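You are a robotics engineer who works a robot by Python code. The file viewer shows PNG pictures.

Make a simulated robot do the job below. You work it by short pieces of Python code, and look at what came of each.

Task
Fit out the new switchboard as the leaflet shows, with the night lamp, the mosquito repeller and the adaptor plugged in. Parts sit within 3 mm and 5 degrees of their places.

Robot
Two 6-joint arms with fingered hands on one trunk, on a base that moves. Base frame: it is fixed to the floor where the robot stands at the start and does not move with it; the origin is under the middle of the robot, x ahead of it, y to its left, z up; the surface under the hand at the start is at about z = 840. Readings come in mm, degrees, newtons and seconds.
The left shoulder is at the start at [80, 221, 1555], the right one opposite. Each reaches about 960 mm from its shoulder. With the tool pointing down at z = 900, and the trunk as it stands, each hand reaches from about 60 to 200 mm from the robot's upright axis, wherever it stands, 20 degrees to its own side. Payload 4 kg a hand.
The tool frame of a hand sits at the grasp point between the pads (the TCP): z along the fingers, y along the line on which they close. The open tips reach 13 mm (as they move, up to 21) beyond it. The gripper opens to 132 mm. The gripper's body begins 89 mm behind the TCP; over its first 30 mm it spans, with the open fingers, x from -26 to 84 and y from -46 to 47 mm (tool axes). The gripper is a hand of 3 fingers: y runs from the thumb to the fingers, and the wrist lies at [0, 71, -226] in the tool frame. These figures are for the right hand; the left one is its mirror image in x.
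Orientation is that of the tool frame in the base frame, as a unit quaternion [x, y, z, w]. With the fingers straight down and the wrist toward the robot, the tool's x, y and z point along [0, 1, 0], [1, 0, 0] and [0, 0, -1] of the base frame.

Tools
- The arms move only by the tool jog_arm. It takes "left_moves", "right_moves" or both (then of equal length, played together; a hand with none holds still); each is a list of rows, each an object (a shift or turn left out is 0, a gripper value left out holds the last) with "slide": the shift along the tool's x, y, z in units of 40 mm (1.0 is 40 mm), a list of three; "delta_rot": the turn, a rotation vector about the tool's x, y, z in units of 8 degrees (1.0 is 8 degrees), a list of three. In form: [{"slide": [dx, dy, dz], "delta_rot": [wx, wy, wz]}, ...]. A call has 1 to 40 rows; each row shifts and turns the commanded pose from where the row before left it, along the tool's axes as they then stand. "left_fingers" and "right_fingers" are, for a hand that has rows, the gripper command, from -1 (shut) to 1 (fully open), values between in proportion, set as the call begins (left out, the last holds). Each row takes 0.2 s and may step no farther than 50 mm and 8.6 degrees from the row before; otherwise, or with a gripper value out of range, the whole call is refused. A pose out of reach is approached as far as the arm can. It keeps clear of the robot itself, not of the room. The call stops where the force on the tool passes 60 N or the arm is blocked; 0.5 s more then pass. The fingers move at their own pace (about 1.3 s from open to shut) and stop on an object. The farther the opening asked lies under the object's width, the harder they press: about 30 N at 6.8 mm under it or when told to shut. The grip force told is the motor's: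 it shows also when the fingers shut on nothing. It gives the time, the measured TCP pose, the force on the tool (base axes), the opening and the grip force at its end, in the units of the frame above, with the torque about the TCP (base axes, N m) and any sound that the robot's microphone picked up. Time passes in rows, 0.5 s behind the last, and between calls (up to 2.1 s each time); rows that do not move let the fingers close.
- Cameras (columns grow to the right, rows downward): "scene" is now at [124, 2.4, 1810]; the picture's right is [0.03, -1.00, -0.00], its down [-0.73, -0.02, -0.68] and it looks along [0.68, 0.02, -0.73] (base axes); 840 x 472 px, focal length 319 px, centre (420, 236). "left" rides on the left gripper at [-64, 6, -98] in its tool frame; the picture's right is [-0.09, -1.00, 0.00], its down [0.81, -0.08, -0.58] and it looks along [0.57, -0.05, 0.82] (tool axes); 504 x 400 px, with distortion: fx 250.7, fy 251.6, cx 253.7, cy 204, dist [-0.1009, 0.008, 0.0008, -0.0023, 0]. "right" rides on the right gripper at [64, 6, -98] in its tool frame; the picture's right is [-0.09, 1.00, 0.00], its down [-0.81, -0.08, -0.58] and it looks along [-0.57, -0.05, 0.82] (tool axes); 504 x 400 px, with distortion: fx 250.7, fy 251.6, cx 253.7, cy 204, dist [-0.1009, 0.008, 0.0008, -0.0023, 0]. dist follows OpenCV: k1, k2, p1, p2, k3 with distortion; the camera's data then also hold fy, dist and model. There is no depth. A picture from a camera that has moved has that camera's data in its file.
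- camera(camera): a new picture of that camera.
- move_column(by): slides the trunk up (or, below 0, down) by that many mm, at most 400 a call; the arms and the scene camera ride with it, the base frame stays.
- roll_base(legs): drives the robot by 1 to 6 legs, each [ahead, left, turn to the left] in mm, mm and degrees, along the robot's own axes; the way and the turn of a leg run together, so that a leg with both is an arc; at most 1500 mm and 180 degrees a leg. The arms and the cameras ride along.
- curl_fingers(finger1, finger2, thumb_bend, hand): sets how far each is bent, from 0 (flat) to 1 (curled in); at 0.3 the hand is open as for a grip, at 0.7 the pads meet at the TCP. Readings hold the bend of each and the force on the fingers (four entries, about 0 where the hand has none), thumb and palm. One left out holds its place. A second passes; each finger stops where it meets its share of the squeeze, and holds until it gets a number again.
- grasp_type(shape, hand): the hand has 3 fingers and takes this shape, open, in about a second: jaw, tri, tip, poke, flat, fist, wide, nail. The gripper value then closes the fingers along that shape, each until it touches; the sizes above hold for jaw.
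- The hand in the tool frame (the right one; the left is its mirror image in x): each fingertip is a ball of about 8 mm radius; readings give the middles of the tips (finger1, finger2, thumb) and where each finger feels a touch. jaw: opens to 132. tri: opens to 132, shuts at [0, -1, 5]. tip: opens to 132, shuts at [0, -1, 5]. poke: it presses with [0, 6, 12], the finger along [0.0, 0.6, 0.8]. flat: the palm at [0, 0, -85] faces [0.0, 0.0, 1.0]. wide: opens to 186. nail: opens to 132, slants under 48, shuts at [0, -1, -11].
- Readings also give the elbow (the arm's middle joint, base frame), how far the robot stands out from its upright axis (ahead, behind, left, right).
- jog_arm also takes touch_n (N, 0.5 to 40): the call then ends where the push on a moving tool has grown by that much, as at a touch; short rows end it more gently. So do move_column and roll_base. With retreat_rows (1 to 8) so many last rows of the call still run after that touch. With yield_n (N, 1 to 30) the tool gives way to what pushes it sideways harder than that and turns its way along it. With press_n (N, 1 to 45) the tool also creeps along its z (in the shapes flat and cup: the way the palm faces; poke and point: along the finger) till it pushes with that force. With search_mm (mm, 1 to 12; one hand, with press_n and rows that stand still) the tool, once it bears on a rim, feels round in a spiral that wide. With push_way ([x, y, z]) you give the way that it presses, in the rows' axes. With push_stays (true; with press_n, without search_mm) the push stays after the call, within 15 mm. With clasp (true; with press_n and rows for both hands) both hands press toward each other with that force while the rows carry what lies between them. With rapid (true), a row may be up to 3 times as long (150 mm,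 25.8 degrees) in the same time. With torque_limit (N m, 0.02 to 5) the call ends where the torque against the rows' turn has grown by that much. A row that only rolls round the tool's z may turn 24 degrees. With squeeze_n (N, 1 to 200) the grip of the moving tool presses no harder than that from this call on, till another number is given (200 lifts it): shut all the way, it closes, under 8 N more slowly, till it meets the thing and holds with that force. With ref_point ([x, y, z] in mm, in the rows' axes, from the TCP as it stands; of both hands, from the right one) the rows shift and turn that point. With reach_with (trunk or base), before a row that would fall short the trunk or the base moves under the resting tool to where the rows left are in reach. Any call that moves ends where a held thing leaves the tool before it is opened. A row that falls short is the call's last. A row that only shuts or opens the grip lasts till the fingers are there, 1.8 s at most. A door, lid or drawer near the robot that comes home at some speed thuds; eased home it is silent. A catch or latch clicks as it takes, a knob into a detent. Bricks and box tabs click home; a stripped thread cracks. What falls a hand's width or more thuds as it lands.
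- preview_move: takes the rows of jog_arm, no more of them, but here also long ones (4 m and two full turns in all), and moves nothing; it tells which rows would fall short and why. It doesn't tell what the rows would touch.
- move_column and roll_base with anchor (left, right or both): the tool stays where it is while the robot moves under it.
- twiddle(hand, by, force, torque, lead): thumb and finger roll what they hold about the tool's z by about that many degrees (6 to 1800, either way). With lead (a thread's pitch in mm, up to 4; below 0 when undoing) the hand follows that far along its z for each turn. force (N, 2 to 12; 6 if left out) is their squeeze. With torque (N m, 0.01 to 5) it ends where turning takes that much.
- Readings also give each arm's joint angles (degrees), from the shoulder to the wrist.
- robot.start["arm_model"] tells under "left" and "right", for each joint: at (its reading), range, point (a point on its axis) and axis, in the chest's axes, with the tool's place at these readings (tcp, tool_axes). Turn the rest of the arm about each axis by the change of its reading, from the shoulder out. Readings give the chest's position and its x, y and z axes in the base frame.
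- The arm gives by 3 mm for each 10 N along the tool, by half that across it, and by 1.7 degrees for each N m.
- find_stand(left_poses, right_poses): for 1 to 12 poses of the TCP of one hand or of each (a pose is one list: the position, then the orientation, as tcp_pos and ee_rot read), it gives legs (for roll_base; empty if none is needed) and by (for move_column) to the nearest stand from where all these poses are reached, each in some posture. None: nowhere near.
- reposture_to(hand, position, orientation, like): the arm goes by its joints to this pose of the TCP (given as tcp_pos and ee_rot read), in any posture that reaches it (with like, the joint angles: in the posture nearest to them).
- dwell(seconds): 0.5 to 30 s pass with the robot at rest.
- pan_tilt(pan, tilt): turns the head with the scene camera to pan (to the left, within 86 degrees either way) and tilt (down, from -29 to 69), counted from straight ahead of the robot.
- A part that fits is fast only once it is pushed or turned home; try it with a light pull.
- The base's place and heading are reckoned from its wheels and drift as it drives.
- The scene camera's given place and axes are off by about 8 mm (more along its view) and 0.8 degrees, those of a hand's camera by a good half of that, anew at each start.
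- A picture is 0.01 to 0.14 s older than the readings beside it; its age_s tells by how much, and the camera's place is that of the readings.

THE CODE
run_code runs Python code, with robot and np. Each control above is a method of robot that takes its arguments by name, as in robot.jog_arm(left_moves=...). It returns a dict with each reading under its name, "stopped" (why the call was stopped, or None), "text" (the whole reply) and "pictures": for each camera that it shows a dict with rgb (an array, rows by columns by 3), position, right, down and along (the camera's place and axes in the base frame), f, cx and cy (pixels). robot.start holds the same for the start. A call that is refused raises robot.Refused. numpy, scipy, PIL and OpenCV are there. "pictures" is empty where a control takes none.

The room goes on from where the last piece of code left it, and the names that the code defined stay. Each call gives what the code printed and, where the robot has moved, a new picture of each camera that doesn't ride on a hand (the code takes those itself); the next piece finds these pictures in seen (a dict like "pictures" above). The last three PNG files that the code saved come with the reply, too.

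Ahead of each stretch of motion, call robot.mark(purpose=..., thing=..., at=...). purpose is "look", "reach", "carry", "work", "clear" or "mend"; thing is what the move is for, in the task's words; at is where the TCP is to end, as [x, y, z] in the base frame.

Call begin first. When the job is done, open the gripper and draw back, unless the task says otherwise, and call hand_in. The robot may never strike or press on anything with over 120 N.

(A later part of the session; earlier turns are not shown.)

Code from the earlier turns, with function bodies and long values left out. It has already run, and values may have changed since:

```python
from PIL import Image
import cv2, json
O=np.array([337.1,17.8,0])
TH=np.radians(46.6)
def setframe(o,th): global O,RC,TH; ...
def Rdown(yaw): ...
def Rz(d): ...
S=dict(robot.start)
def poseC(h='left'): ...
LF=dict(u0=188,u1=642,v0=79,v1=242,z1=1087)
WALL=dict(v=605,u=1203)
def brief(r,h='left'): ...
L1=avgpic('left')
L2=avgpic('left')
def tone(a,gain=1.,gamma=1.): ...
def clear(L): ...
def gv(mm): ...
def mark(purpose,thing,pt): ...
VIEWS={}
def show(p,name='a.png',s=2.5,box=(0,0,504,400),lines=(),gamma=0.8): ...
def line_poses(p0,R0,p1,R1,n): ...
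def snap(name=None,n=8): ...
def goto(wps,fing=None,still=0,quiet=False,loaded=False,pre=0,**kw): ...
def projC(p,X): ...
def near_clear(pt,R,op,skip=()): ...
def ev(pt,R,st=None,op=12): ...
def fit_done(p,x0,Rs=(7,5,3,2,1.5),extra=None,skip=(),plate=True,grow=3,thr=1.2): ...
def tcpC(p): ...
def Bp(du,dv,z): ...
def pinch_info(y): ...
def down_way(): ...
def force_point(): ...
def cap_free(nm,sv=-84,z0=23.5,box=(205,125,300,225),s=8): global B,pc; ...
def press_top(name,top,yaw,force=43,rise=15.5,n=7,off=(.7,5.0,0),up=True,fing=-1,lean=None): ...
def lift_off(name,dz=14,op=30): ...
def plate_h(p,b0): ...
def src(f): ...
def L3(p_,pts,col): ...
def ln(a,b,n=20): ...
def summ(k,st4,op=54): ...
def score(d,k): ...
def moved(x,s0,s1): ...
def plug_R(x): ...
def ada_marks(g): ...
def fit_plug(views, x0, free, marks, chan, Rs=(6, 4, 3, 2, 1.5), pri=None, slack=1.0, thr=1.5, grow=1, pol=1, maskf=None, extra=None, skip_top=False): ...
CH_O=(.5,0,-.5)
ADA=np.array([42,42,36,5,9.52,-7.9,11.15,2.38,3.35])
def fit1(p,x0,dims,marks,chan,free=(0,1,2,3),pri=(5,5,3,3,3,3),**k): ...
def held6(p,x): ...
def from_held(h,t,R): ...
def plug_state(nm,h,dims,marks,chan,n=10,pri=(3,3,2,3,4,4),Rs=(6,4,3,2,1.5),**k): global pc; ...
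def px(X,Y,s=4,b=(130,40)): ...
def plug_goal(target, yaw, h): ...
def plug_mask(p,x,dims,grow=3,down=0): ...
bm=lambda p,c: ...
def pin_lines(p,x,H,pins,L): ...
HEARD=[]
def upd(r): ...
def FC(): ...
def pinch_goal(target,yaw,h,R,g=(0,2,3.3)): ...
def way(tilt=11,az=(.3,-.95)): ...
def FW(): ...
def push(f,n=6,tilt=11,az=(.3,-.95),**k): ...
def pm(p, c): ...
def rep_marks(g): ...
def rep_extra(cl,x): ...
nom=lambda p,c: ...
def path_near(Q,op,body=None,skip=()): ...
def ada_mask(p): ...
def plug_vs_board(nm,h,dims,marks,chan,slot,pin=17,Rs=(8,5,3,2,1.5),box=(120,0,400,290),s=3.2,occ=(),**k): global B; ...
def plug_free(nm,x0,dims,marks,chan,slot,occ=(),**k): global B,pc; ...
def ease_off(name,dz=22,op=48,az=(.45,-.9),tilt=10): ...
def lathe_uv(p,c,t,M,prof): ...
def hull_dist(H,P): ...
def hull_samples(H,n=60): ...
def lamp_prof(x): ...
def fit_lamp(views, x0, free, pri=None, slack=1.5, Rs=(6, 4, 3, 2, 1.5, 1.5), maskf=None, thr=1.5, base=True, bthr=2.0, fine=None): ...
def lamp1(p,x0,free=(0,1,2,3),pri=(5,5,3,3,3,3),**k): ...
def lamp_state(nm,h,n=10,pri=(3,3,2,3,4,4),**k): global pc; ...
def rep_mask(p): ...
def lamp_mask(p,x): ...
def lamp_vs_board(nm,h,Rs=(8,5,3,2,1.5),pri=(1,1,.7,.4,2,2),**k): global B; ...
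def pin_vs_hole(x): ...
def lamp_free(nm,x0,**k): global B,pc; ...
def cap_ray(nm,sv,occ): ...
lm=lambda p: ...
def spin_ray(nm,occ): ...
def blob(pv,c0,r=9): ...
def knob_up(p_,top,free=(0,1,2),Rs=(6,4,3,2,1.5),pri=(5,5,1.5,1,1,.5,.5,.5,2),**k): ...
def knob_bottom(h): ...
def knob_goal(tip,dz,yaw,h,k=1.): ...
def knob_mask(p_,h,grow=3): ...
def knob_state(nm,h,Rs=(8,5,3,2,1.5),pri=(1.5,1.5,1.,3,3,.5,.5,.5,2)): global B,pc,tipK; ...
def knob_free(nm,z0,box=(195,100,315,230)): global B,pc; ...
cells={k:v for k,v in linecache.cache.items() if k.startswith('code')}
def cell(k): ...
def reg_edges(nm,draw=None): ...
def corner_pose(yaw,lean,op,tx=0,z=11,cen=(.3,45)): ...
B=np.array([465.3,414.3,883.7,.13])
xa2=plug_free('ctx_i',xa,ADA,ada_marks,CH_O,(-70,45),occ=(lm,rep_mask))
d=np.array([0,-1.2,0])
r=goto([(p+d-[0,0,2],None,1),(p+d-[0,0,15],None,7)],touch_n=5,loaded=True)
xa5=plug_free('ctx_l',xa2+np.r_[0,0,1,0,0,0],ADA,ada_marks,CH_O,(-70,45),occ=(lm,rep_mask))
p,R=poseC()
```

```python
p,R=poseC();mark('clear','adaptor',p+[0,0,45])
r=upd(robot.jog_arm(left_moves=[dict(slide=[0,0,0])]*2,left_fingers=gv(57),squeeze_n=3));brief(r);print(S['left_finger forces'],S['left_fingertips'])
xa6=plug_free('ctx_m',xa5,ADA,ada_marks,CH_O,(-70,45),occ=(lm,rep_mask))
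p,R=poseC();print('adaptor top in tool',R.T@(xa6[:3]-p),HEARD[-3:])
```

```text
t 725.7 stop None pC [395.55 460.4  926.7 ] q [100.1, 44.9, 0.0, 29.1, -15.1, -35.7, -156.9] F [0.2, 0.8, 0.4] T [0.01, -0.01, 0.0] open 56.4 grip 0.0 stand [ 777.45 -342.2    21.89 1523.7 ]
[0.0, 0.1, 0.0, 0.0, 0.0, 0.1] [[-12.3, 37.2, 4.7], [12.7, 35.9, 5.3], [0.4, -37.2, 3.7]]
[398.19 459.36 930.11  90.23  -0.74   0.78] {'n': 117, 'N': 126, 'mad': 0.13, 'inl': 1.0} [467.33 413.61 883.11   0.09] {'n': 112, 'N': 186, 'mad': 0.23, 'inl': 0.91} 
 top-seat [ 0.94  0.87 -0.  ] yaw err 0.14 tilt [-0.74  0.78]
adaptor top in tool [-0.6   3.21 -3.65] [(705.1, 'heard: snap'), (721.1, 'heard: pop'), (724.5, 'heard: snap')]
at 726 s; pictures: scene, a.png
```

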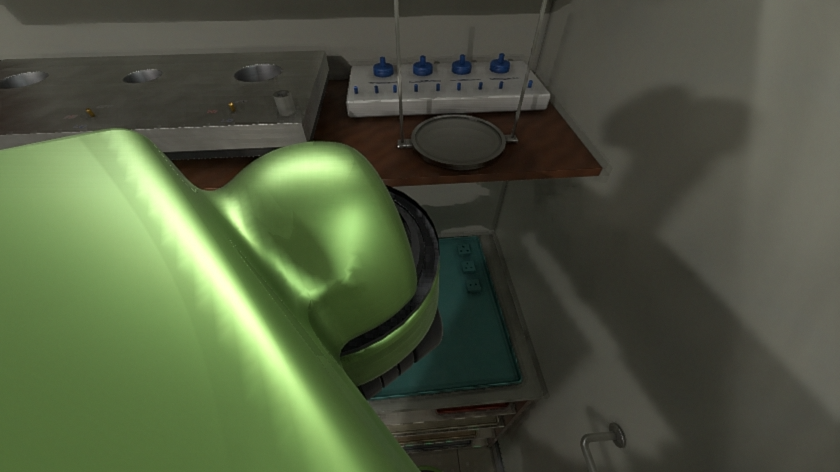

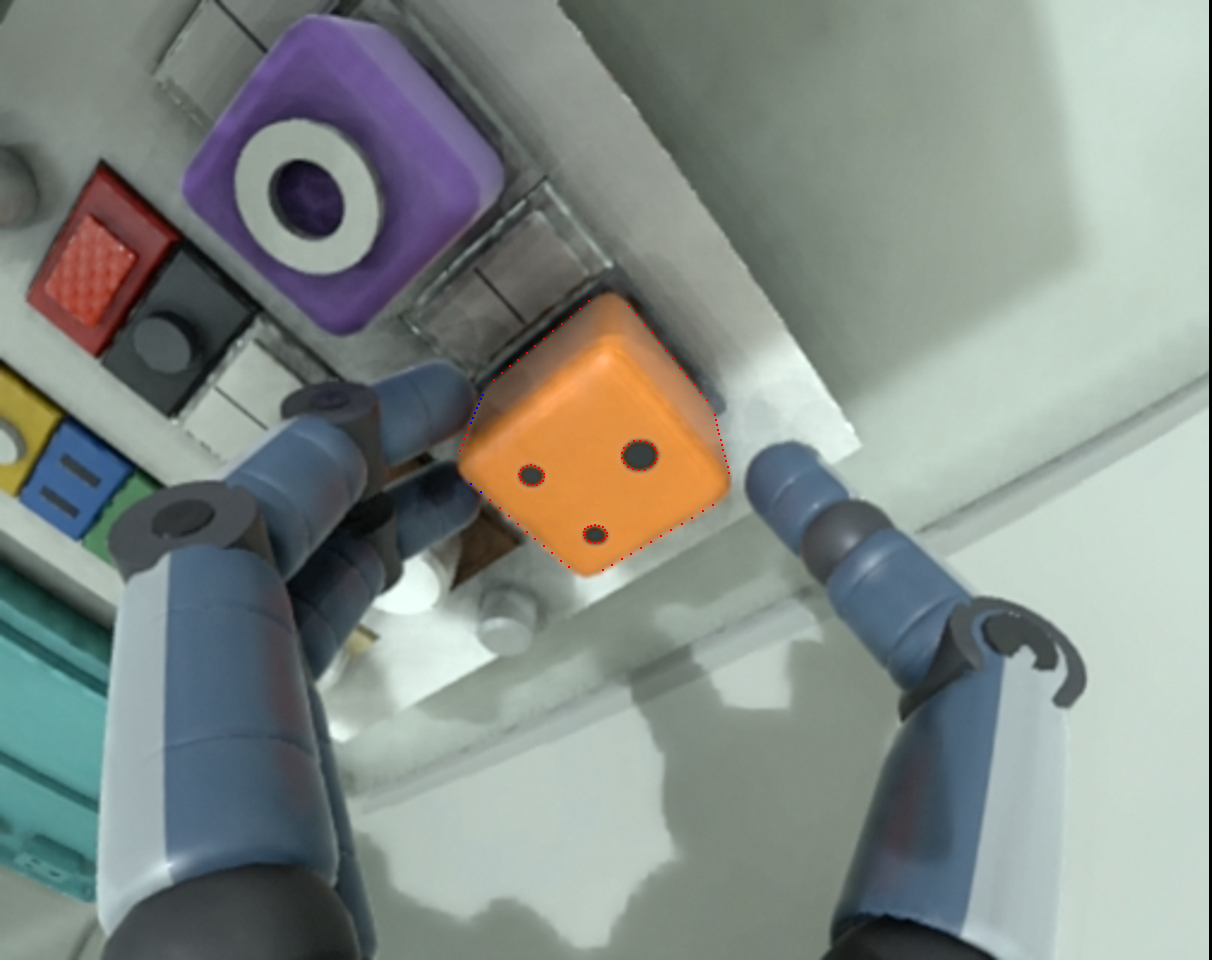

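```python
p,R=poseC();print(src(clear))
up=p+[0,0,32]
for fin,yaw in(((420,260,1040),322),((440,280,1030),322),((460,260,1020),322),((480,240,1020),325),((420,320,1020),320),((500,260,1010),325)):
    Rf=Rdown(yaw);w={}
    for (a,Ra),(b,Rb),op in(((p,R),(up,R),57),((up,R),(up+[0,-15,25],R),132),((up+[0,-15,25],R),(np.array(fin,float),Rf),132)):
        for pp,RR in line_poses(a,Ra,b,Rb,8):
            for k,v in near_clear(pp,RR,op,skip=('spin',)).items(): w[(k,op)]=min(w.get((k,op),1e9),round(v,1))
            e=ev(pp,RR,op=op)
            for k in('shelf','leaf'): w[k]=min(w.get(k,1e9),e[2][k] if e else -1)
            w['m']=min(w.get('m',1e9),e[1] if e else -1)
    print(fin,{k:v for k,v in w.items() if v<25 or isinstance(k,str)},ev(np.array(fin,float),Rf,op=132))
```

```text
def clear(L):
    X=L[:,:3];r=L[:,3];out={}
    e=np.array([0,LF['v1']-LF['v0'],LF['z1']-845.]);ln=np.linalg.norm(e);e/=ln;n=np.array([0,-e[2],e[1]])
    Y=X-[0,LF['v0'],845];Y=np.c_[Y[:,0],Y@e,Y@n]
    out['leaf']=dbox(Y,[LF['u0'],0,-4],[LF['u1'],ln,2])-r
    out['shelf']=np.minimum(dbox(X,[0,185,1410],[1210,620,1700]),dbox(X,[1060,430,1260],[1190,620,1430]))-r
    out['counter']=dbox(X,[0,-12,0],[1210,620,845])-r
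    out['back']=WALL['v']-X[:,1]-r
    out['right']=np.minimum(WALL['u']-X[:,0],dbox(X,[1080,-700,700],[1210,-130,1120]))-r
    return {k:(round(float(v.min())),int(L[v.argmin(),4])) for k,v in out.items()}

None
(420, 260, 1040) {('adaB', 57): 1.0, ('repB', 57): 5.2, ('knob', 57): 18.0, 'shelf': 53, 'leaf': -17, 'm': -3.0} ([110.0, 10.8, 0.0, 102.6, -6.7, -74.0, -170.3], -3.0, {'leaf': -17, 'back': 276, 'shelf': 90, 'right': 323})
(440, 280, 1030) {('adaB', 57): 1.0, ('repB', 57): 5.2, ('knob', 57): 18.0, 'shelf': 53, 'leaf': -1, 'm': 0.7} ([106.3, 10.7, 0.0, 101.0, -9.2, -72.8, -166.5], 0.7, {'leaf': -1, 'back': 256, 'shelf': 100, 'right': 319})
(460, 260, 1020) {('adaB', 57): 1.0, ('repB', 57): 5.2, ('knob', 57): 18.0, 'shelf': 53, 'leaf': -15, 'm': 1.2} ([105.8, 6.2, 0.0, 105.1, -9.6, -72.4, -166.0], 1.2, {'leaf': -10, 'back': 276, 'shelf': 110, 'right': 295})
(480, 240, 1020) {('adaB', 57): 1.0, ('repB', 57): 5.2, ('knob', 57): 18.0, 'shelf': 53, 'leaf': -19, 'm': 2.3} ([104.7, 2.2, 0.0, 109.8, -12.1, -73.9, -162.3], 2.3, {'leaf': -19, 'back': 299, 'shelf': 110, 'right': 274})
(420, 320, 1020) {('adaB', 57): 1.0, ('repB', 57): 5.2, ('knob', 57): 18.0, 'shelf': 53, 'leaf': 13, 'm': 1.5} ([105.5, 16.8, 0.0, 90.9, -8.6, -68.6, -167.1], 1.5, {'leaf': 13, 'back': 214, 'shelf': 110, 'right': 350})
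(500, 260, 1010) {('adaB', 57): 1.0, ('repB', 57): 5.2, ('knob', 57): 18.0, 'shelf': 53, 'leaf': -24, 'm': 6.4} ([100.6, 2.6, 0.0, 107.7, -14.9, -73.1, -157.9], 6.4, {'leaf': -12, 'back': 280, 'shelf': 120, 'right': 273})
at 726 s; pictures: none, as the robot has not moved
```

```python
print(LF,WALL)
def path_eval(wps,ops):
    w={}
    for (a,Ra),(b,Rb),op in zip(wps[:-1],wps[1:],ops):
        for pp,RR in line_poses(a,Ra,b,Rb,6):
            e=ev(pp,RR,op=op)
            if e is None: return None
            for k in('shelf','leaf'): w[k]=min(w.get(k,1e9),e[2][k])
            w['m']=min(w.get('m',1e9),e[1])
            if op>100: w['near']=min(w.get('near',1e9),round(min(near_clear(pp,RR,op,skip=('spin',)).values())))
    return w
res=[]
for u in (400,430,460):
  for v in (260,300,340):
    for z in (1020,1060):
      for yaw in (330,345,360):
        w=path_eval([(up,R),(up+[0,-15,25],R),(np.array([u,v,z],float),Rdown(yaw))],[132,132])
        if w: res.append((min(w['leaf'],w['shelf']),u,v,z,yaw,w))
res.sort(key=lambda t:-t[0])
for t in res[:14]: print(t)
```

```text
{'u0': 183, 'u1': 610, 'v0': 73, 'v1': 228, 'z1': 1108} {'v': 590, 'u': 1180}
(50, 400, 340, 1060, 330, {'shelf': 71, 'leaf': 50, 'm': 2.4, 'near': 27})
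(50, 430, 340, 1060, 330, {'shelf': 70, 'leaf': 50, 'm': 5.2, 'near': 27})
(49, 460, 340, 1060, 330, {'shelf': 70, 'leaf': 49, 'm': 6.5, 'near': 27})
(47, 460, 340, 1060, 345, {'shelf': 70, 'leaf': 47, 'm': 6.5, 'near': 27})
(46, 400, 340, 1060, 345, {'shelf': 71, 'leaf': 46, 'm': 4.1, 'near': 27})
(46, 400, 340, 1060, 360, {'shelf': 71, 'leaf': 46, 'm': 5.4, 'near': 27})
(46, 430, 340, 1060, 345, {'shelf': 70, 'leaf': 46, 'm': 6.5, 'near': 27})
(46, 430, 340, 1060, 360, {'shelf': 70, 'leaf': 46, 'm': 6.5, 'near': 27})
(46, 460, 340, 1060, 360, {'shelf': 70, 'leaf': 46, 'm': 6.5, 'near': 27})
(28, 400, 300, 1060, 345, {'shelf': 70, 'leaf': 28, 'm': 1.5, 'near': 27})
(28, 430, 300, 1060, 345, {'shelf': 70, 'leaf': 28, 'm': 4.3, 'near': 27})
(28, 460, 300, 1060, 345, {'shelf': 70, 'leaf': 28, 'm': 6.5, 'near': 27})
(27, 430, 300, 1060, 360, {'shelf': 70, 'leaf': 27, 'm': 5.8, 'near': 27})
(27, 430, 340, 1020, 330, {'shelf': 81, 'leaf': 27, 'm': 5.2, 'near': 27})
at 726 s; pictures: none, as the robot has not moved
```

```python
p,R=poseC();up=p+[0,0,36];fin=np.array([450,345,1095.]);Rf=Rdown(338)
w=path_eval([(up,R),(up+[3,-8,30],R),(fin,Rf)],[132,132]);print(w,ev(fin,Rf,op=132))
assert w and min(w['leaf'],w['shelf'])>35 and w['m']>3
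mark('clear','switchboard',fin)
goto([(p+[0,0,12],None,2),(up,None,1)],quiet=True)
r=goto([(up+[3,-8,30],None,1),(fin,Rf,5)],fing=1.0,squeeze_n=200)
pf=snap('final',n=14);show(pf,'a.png',2.6);print(HEARD[-3:])
```

```text
{'shelf': 35, 'leaf': 56, 'm': 7.1, 'near': 31} ([98.6, 22.1, 0.0, 96.0, -23.1, -85.0, -147.4], 8.4, {'leaf': 66, 'back': 205, 'shelf': 35, 'right': 367})
Traceback (most recent call last):
  File "code365", line 3, in <module>
    assert w and min(w['leaf'],w['shelf'])>35 and w['m']>3
           ^^^^^^^^^^^^^^^^^^^^^^^^^^^^^^^^^^^^^^^^^^^^^^^
AssertionError
at 726 s; pictures: none, as the robot has not moved
```

```python
fin=np.array([450,345,1070.]);Rf=Rdown(338)
w=path_eval([(up,R),(up+[3,-8,30],R),(fin,Rf)],[132,132]);print(w,ev(fin,Rf,op=132))
assert w and min(w['leaf'],w['shelf'])>40 and w['m']>3
mark('clear','switchboard',fin)
goto([(p+[0,0,12],None,2),(up,None,1)],quiet=True)
r=goto([(up+[3,-8,30],None,1),(fin,Rf,5)],fing=1.0,squeeze_n=200)
pf=snap('final',n=14);show(pf,'a.png',2.6);print(HEARD[-3:])
```

```text
{'shelf': 60, 'leaf': 54, 'm': 7.1, 'near': 31} ([98.6, 20.8, 0.0, 93.6, -23.2, -81.5, -145.9], 8.4, {'leaf': 59, 'back': 205, 'shelf': 60, 'right': 360})
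t 729.1 stop None pC [ 450.69  345.33 1069.  ] q [98.8, 20.6, 0.0, 94.3, -23.4, -81.5, -146.4] F [-0.8, 0.1, 0.6] T [0.02, 0.0, -0.02] open 131.5 grip 0.1 stand [ 777.45 -342.2    21.99 1522.8 ]
[(705.1, 'heard: snap'), (721.1, 'heard: pop'), (724.5, 'heard: snap')]
at 729 s; pictures: scene, a.png
```

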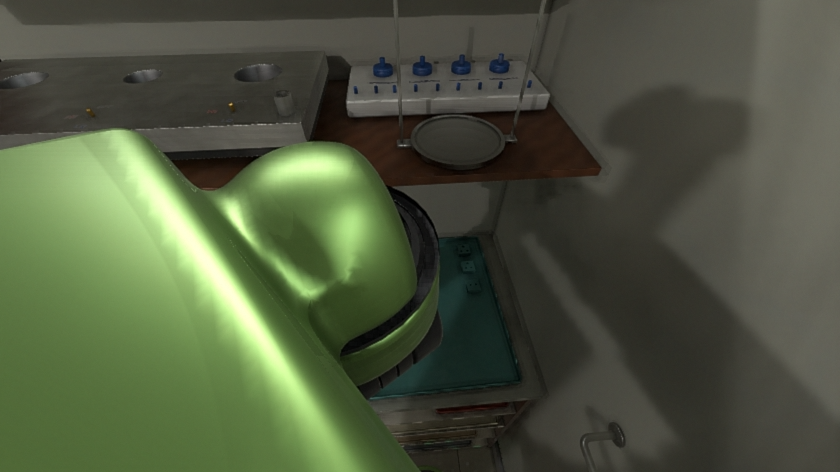

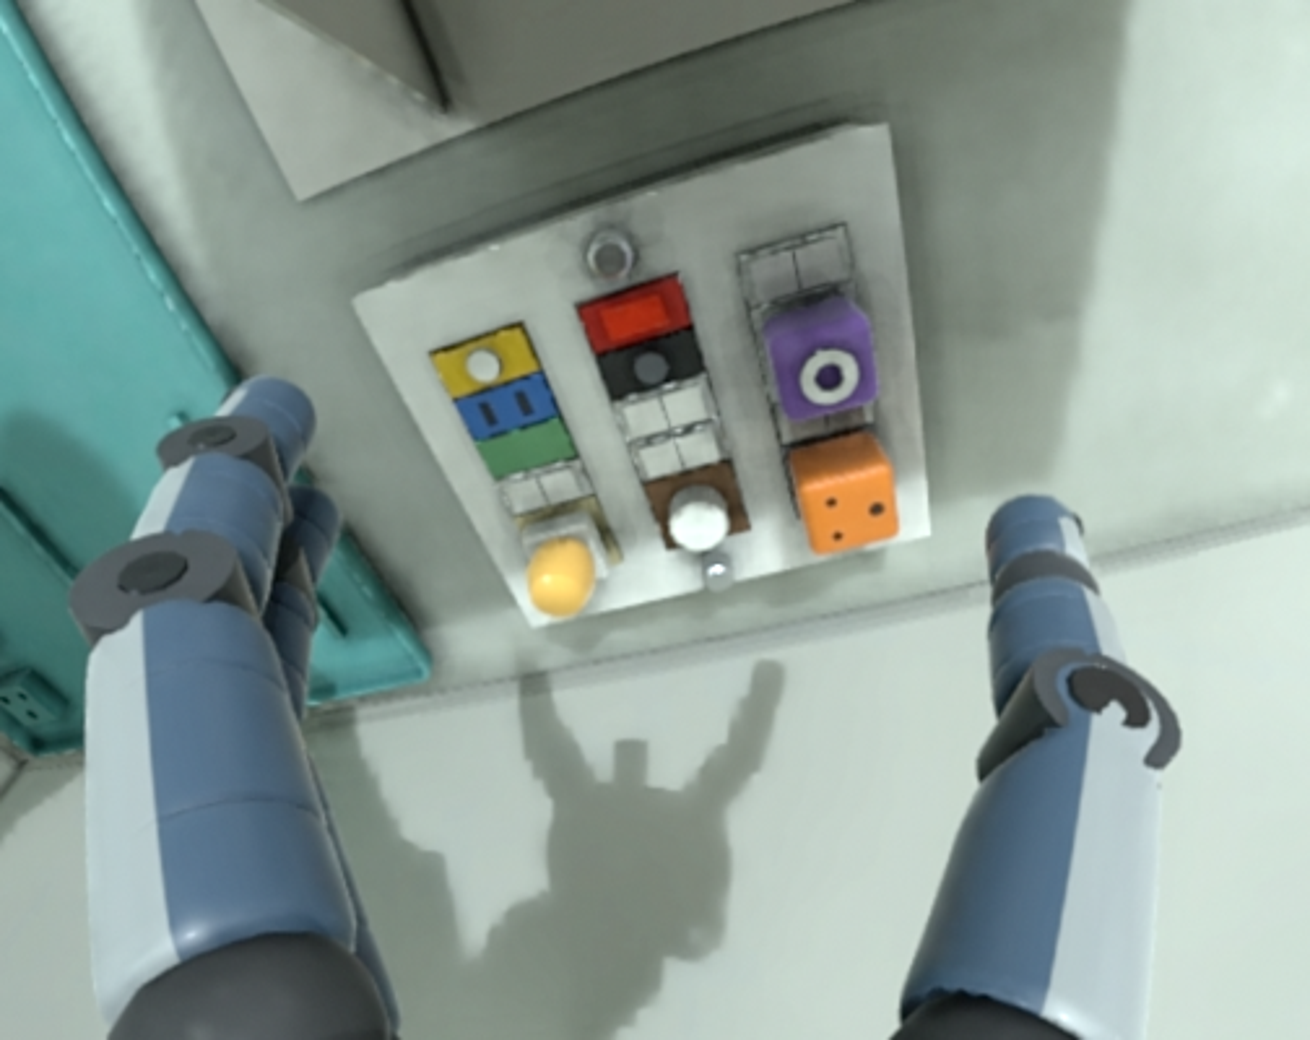

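```python
Bf,sd,inf,_=fit_done(pf,B,extra=lm(pf)|ada_mask(pf)|rep_mask(pf),Rs=(7,5,3,2,1.5));print(Bf,inf);B=Bf
s=3.5;uu,vv=np.meshgrid(np.arange(-125,125,1/s),np.arange(115,-115,-1/s));X=np.c_[uu.ravel(),vv.ravel(),np.full(uu.size,11.)]@Rz(B[3]).T+B[:3]
uv=projC(pf,X).astype(np.float32);top=cv2.remap(pf['rgb'],uv[:,0].reshape(uu.shape),uv[:,1].reshape(uu.shape),cv2.INTER_CUBIC)
Image.fromarray(tone(np.clip(top,0,255),230/np.percentile(top,99.5),.8)).save('a.png')
print([k for k in VIEWS][:12])
v=VIEWS['L4'];print(v['rgb'].shape)
Image.fromarray(tone(v['rgb'],230/np.percentile(v['rgb'],99.5),.8)).resize((v['rgb'].shape[1]*2,v['rgb'].shape[0]*2),Image.BICUBIC).save('b.png')
import os;print([f for f in os.listdir('.') if f.endswith('.png')])
```

```text
[465.39 414.42 883.93   0.03] {'n': 153, 'N': 170, 'mad': 0.12, 'inl': 0.99}
['L4', 'H1', 'G1', 'G2', 'G3', 'B1', 'B2', 'B3', 'B4', 'B5', 'B6', 'B7']
(400, 504, 3)
['left0.png', 'a.png', 'c.png', 'right0.png', 'scene0.png', 'b.png']
at 729 s; pictures: a.png, b.png
```

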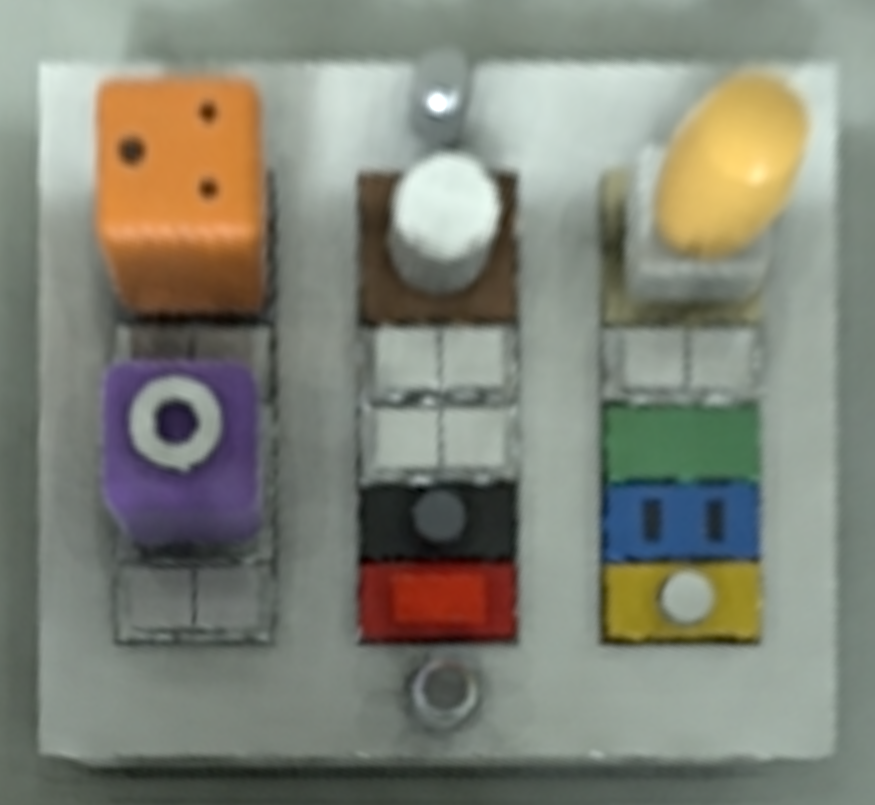

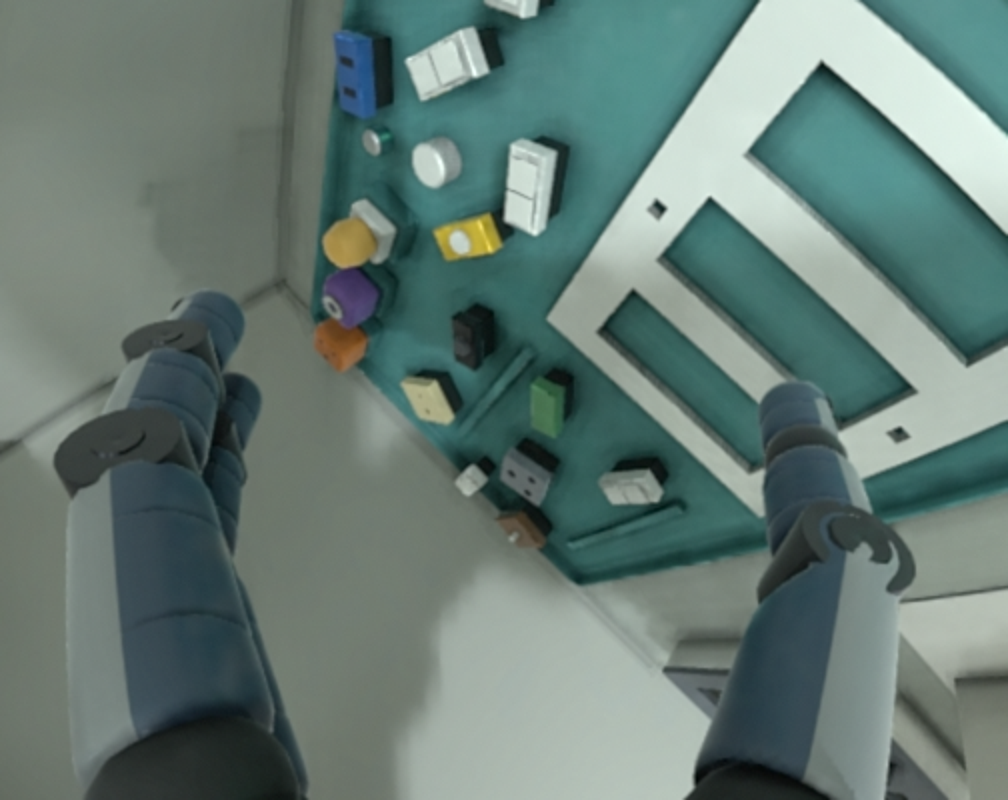

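```python
G=globals()
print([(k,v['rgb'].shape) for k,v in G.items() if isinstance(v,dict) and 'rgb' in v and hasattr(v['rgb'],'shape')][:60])
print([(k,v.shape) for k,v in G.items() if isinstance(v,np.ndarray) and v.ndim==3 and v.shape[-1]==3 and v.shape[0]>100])
for n in range(3,16):
    k='code%d'%n
    if k in cells:
        c=cell(k)
        if 'leaf' in c.lower(): print('-----',k);print(c[:900])
```

```text
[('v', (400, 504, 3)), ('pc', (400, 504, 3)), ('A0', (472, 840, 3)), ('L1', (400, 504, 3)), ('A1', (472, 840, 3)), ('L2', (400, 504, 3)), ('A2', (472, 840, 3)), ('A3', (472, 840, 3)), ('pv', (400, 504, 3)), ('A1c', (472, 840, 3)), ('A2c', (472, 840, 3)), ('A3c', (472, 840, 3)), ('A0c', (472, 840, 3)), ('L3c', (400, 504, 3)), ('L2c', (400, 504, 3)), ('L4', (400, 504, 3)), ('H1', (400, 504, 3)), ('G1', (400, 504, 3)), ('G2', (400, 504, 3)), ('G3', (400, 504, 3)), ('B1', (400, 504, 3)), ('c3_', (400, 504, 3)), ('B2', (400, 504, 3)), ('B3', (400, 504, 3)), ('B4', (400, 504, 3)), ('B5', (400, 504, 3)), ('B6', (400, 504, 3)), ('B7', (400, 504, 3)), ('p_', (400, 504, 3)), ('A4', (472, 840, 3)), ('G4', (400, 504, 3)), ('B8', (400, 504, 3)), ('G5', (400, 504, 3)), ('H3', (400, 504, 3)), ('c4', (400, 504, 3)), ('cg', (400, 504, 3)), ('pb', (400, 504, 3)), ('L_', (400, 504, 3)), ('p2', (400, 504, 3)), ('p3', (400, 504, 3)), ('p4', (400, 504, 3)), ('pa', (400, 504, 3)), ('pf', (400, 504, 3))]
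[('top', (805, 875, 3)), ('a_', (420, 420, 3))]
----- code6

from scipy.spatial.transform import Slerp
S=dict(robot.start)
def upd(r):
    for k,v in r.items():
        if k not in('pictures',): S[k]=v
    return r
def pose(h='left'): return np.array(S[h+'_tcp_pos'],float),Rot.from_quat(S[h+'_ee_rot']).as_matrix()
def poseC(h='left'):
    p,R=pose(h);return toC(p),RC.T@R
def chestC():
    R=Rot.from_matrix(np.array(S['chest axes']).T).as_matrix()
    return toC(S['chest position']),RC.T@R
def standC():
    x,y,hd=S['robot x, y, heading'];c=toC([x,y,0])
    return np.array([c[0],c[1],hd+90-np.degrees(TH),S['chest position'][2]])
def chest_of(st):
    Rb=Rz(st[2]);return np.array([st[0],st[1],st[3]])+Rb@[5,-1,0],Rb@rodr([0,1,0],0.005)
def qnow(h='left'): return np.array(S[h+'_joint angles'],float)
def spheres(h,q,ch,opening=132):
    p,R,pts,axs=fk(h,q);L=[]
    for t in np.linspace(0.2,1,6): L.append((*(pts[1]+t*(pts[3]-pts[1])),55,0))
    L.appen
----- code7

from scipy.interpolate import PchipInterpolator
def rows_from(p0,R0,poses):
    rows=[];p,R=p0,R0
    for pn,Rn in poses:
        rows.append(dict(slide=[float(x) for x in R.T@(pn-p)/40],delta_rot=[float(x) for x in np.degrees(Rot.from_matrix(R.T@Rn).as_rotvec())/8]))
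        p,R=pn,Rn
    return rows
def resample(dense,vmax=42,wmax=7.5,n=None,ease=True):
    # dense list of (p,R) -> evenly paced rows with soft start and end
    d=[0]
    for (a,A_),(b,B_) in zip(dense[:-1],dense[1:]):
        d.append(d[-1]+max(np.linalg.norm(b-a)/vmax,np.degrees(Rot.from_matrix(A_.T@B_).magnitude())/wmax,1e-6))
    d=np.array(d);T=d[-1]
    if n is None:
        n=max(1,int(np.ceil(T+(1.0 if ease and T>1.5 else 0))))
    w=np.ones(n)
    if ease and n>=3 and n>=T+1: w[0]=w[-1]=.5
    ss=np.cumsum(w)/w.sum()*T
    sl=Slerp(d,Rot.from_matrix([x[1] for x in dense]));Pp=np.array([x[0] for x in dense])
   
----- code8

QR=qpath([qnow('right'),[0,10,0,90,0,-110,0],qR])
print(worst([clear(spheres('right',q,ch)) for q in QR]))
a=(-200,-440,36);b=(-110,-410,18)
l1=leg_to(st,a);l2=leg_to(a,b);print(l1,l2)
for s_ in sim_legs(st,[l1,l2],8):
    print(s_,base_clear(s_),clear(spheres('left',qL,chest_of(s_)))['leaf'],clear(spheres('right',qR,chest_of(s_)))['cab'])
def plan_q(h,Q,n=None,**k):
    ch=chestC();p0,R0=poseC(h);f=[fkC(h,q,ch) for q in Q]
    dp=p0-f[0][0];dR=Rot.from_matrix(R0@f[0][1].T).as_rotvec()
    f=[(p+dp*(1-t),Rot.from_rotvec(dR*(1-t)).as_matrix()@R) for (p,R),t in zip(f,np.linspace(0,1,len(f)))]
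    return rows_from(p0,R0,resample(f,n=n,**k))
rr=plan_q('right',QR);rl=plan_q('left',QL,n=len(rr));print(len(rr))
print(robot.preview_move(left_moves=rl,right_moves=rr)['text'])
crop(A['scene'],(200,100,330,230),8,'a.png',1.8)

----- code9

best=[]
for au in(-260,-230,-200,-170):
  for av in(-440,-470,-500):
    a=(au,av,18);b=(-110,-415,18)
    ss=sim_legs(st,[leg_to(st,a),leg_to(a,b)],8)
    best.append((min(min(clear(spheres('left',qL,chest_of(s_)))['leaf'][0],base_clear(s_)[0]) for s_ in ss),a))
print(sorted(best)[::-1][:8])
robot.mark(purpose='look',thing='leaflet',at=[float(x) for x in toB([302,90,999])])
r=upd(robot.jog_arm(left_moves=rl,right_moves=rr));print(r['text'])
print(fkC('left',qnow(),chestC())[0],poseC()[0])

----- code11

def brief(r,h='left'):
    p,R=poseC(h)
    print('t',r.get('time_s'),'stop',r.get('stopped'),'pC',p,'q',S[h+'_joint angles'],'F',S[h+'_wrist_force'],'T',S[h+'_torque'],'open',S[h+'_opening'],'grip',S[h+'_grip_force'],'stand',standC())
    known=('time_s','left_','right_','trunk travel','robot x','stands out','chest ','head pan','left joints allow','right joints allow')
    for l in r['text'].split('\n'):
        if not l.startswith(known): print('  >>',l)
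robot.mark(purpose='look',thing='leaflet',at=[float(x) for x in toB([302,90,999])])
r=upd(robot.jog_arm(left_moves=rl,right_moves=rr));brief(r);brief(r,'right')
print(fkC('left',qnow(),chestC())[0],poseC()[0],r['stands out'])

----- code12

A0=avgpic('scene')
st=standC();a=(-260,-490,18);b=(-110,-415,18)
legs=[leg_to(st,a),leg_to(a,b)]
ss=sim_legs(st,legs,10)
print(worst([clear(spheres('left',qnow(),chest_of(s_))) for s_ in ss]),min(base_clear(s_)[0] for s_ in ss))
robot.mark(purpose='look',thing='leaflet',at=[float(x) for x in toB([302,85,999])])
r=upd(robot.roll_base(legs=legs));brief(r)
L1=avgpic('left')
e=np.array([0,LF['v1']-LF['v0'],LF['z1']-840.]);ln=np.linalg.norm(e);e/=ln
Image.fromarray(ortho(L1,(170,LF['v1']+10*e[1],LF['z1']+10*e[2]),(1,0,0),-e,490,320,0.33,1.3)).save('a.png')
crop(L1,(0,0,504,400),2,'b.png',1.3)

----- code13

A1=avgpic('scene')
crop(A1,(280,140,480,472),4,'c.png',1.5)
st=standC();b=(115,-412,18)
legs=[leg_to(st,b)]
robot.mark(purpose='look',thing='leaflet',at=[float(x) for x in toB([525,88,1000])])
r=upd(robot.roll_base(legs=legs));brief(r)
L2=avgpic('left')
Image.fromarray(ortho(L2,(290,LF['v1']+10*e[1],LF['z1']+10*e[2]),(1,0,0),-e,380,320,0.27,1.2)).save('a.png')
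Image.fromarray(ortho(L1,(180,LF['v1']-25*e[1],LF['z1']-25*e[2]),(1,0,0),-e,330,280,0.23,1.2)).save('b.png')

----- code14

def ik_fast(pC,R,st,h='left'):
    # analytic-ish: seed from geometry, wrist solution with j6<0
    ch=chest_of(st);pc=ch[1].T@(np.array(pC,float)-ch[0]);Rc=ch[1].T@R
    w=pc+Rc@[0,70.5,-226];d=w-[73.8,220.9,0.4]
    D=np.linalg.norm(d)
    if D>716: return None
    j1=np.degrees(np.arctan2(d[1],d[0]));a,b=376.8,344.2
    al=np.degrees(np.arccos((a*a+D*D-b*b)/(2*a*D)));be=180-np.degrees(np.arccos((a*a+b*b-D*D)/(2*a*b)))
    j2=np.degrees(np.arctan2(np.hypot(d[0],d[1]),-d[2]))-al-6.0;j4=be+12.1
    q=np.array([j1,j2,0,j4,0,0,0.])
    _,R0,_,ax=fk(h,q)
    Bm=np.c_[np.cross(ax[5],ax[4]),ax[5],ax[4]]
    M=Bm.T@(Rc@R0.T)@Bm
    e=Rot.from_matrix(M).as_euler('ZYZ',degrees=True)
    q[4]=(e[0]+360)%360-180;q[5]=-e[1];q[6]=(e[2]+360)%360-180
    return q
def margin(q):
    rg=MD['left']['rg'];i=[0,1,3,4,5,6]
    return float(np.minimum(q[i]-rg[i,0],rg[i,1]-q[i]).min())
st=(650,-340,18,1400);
at 729 s; pictures: none, as the robot has not moved
```

```python
e_=np.array([0,LF['v1']-LF['v0'],LF['z1']-840.]);e_/=np.linalg.norm(e_)
O_s,TH_s,RC_s=O.copy(),TH,RC.copy()
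try:
    for nm,pv_,fn in (('L1',L1,'a.png'),('L2',L2,'b.png')):
        a=pv_['rgb'].astype(np.float32);a=tone(a,235/np.percentile(a,99.5),.85)
        Image.fromarray(a).resize((1512,1200),Image.BICUBIC).rotate(180).save(fn)
except Exception as ex: print(ex)
xr=fit1(pf,np.r_[Bp(-70,45,47),xa6[3:]],ADA,ada_marks,CH_O,free=(0,1,2,3,4,5))[0];print('adaptor',xr[:3]-Bp(-70,45,47),xr[3:6])
print('knob',knob_up(pf,Bp(.3,45,30.4),Rs=(4,3,2,1.5))[0]-Bp(.3,45,0))
```

```text
adaptor [-0.14  2.85 -3.61] [91.31 -0.94  1.7 ]
knob [ 0.05  0.38 29.12]
at 729 s; pictures: a.png, b.png
```

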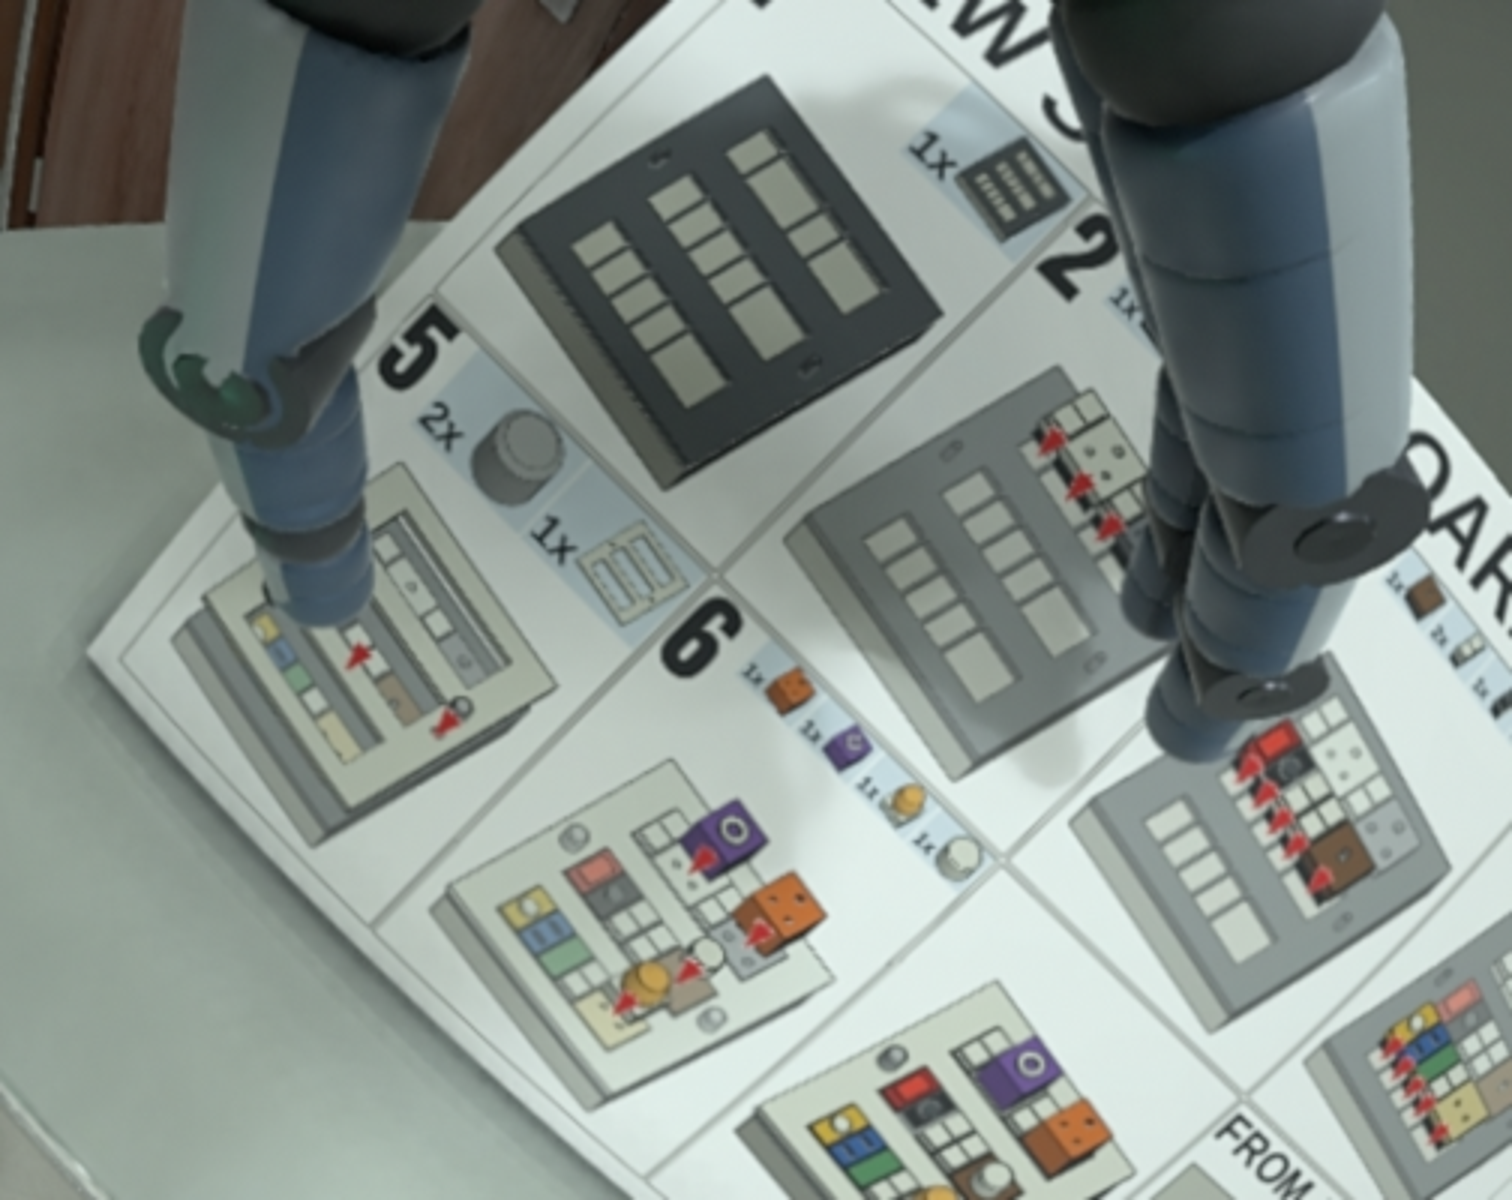

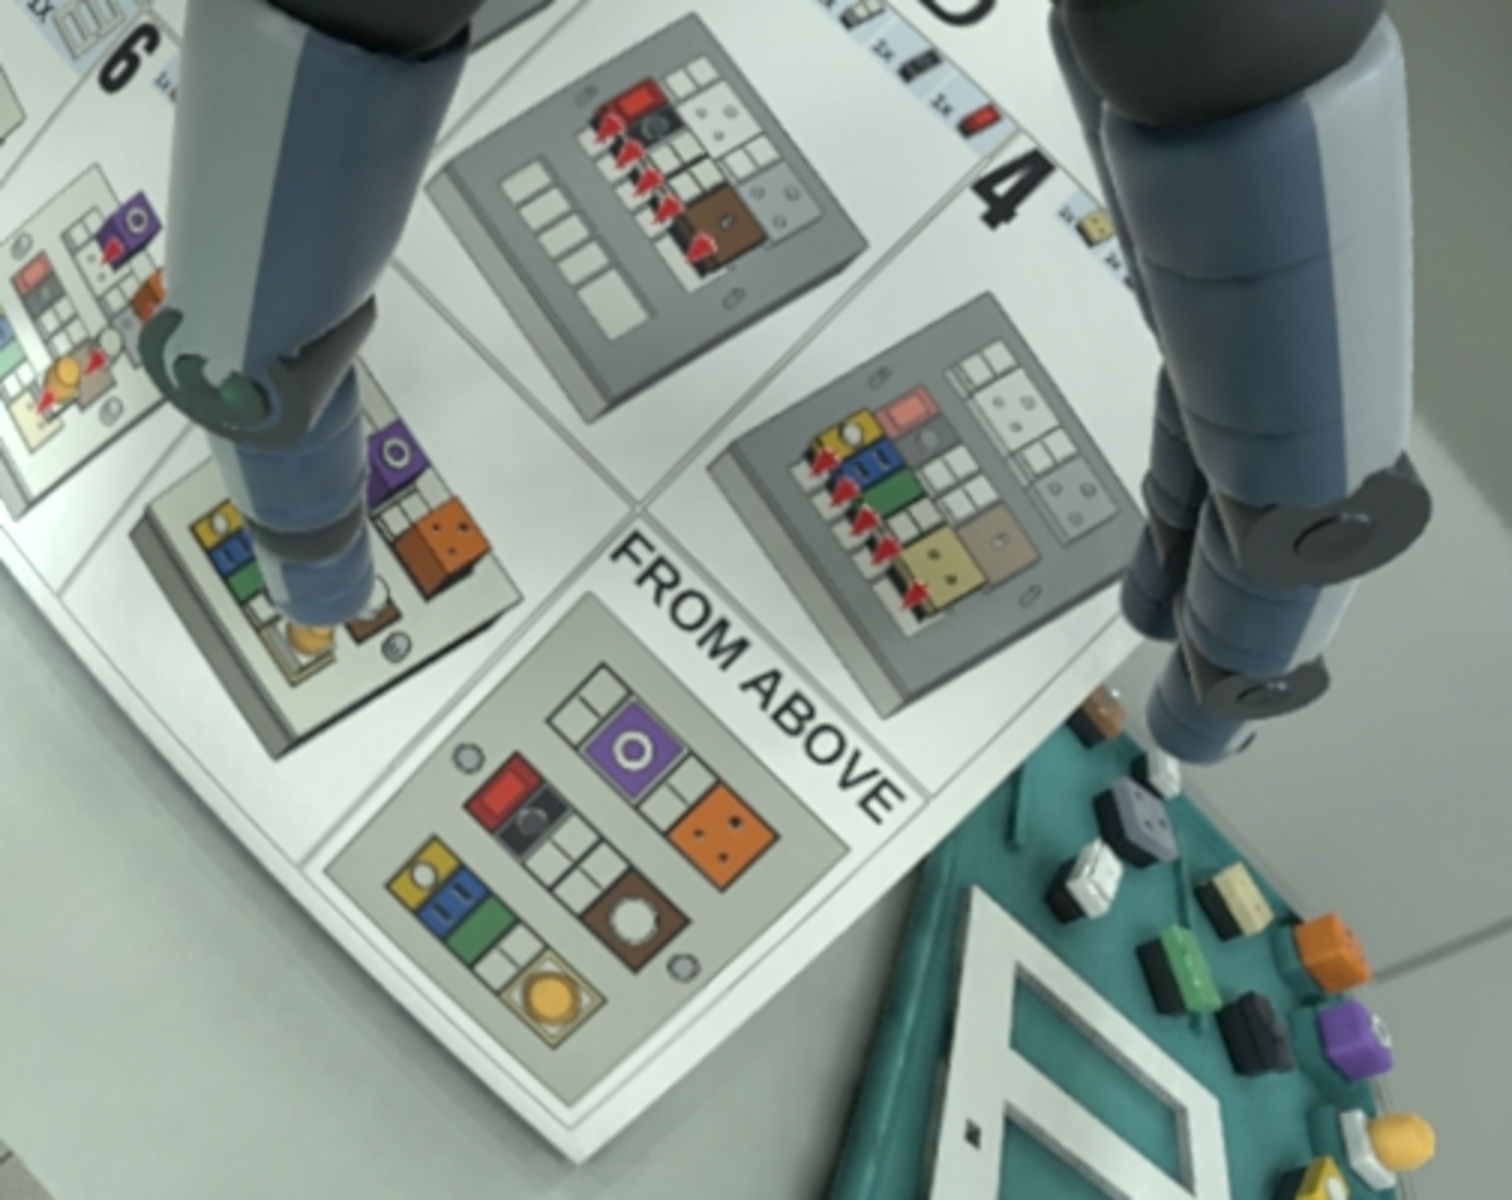

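Request:
hand_in()

```text
Handed in.
```

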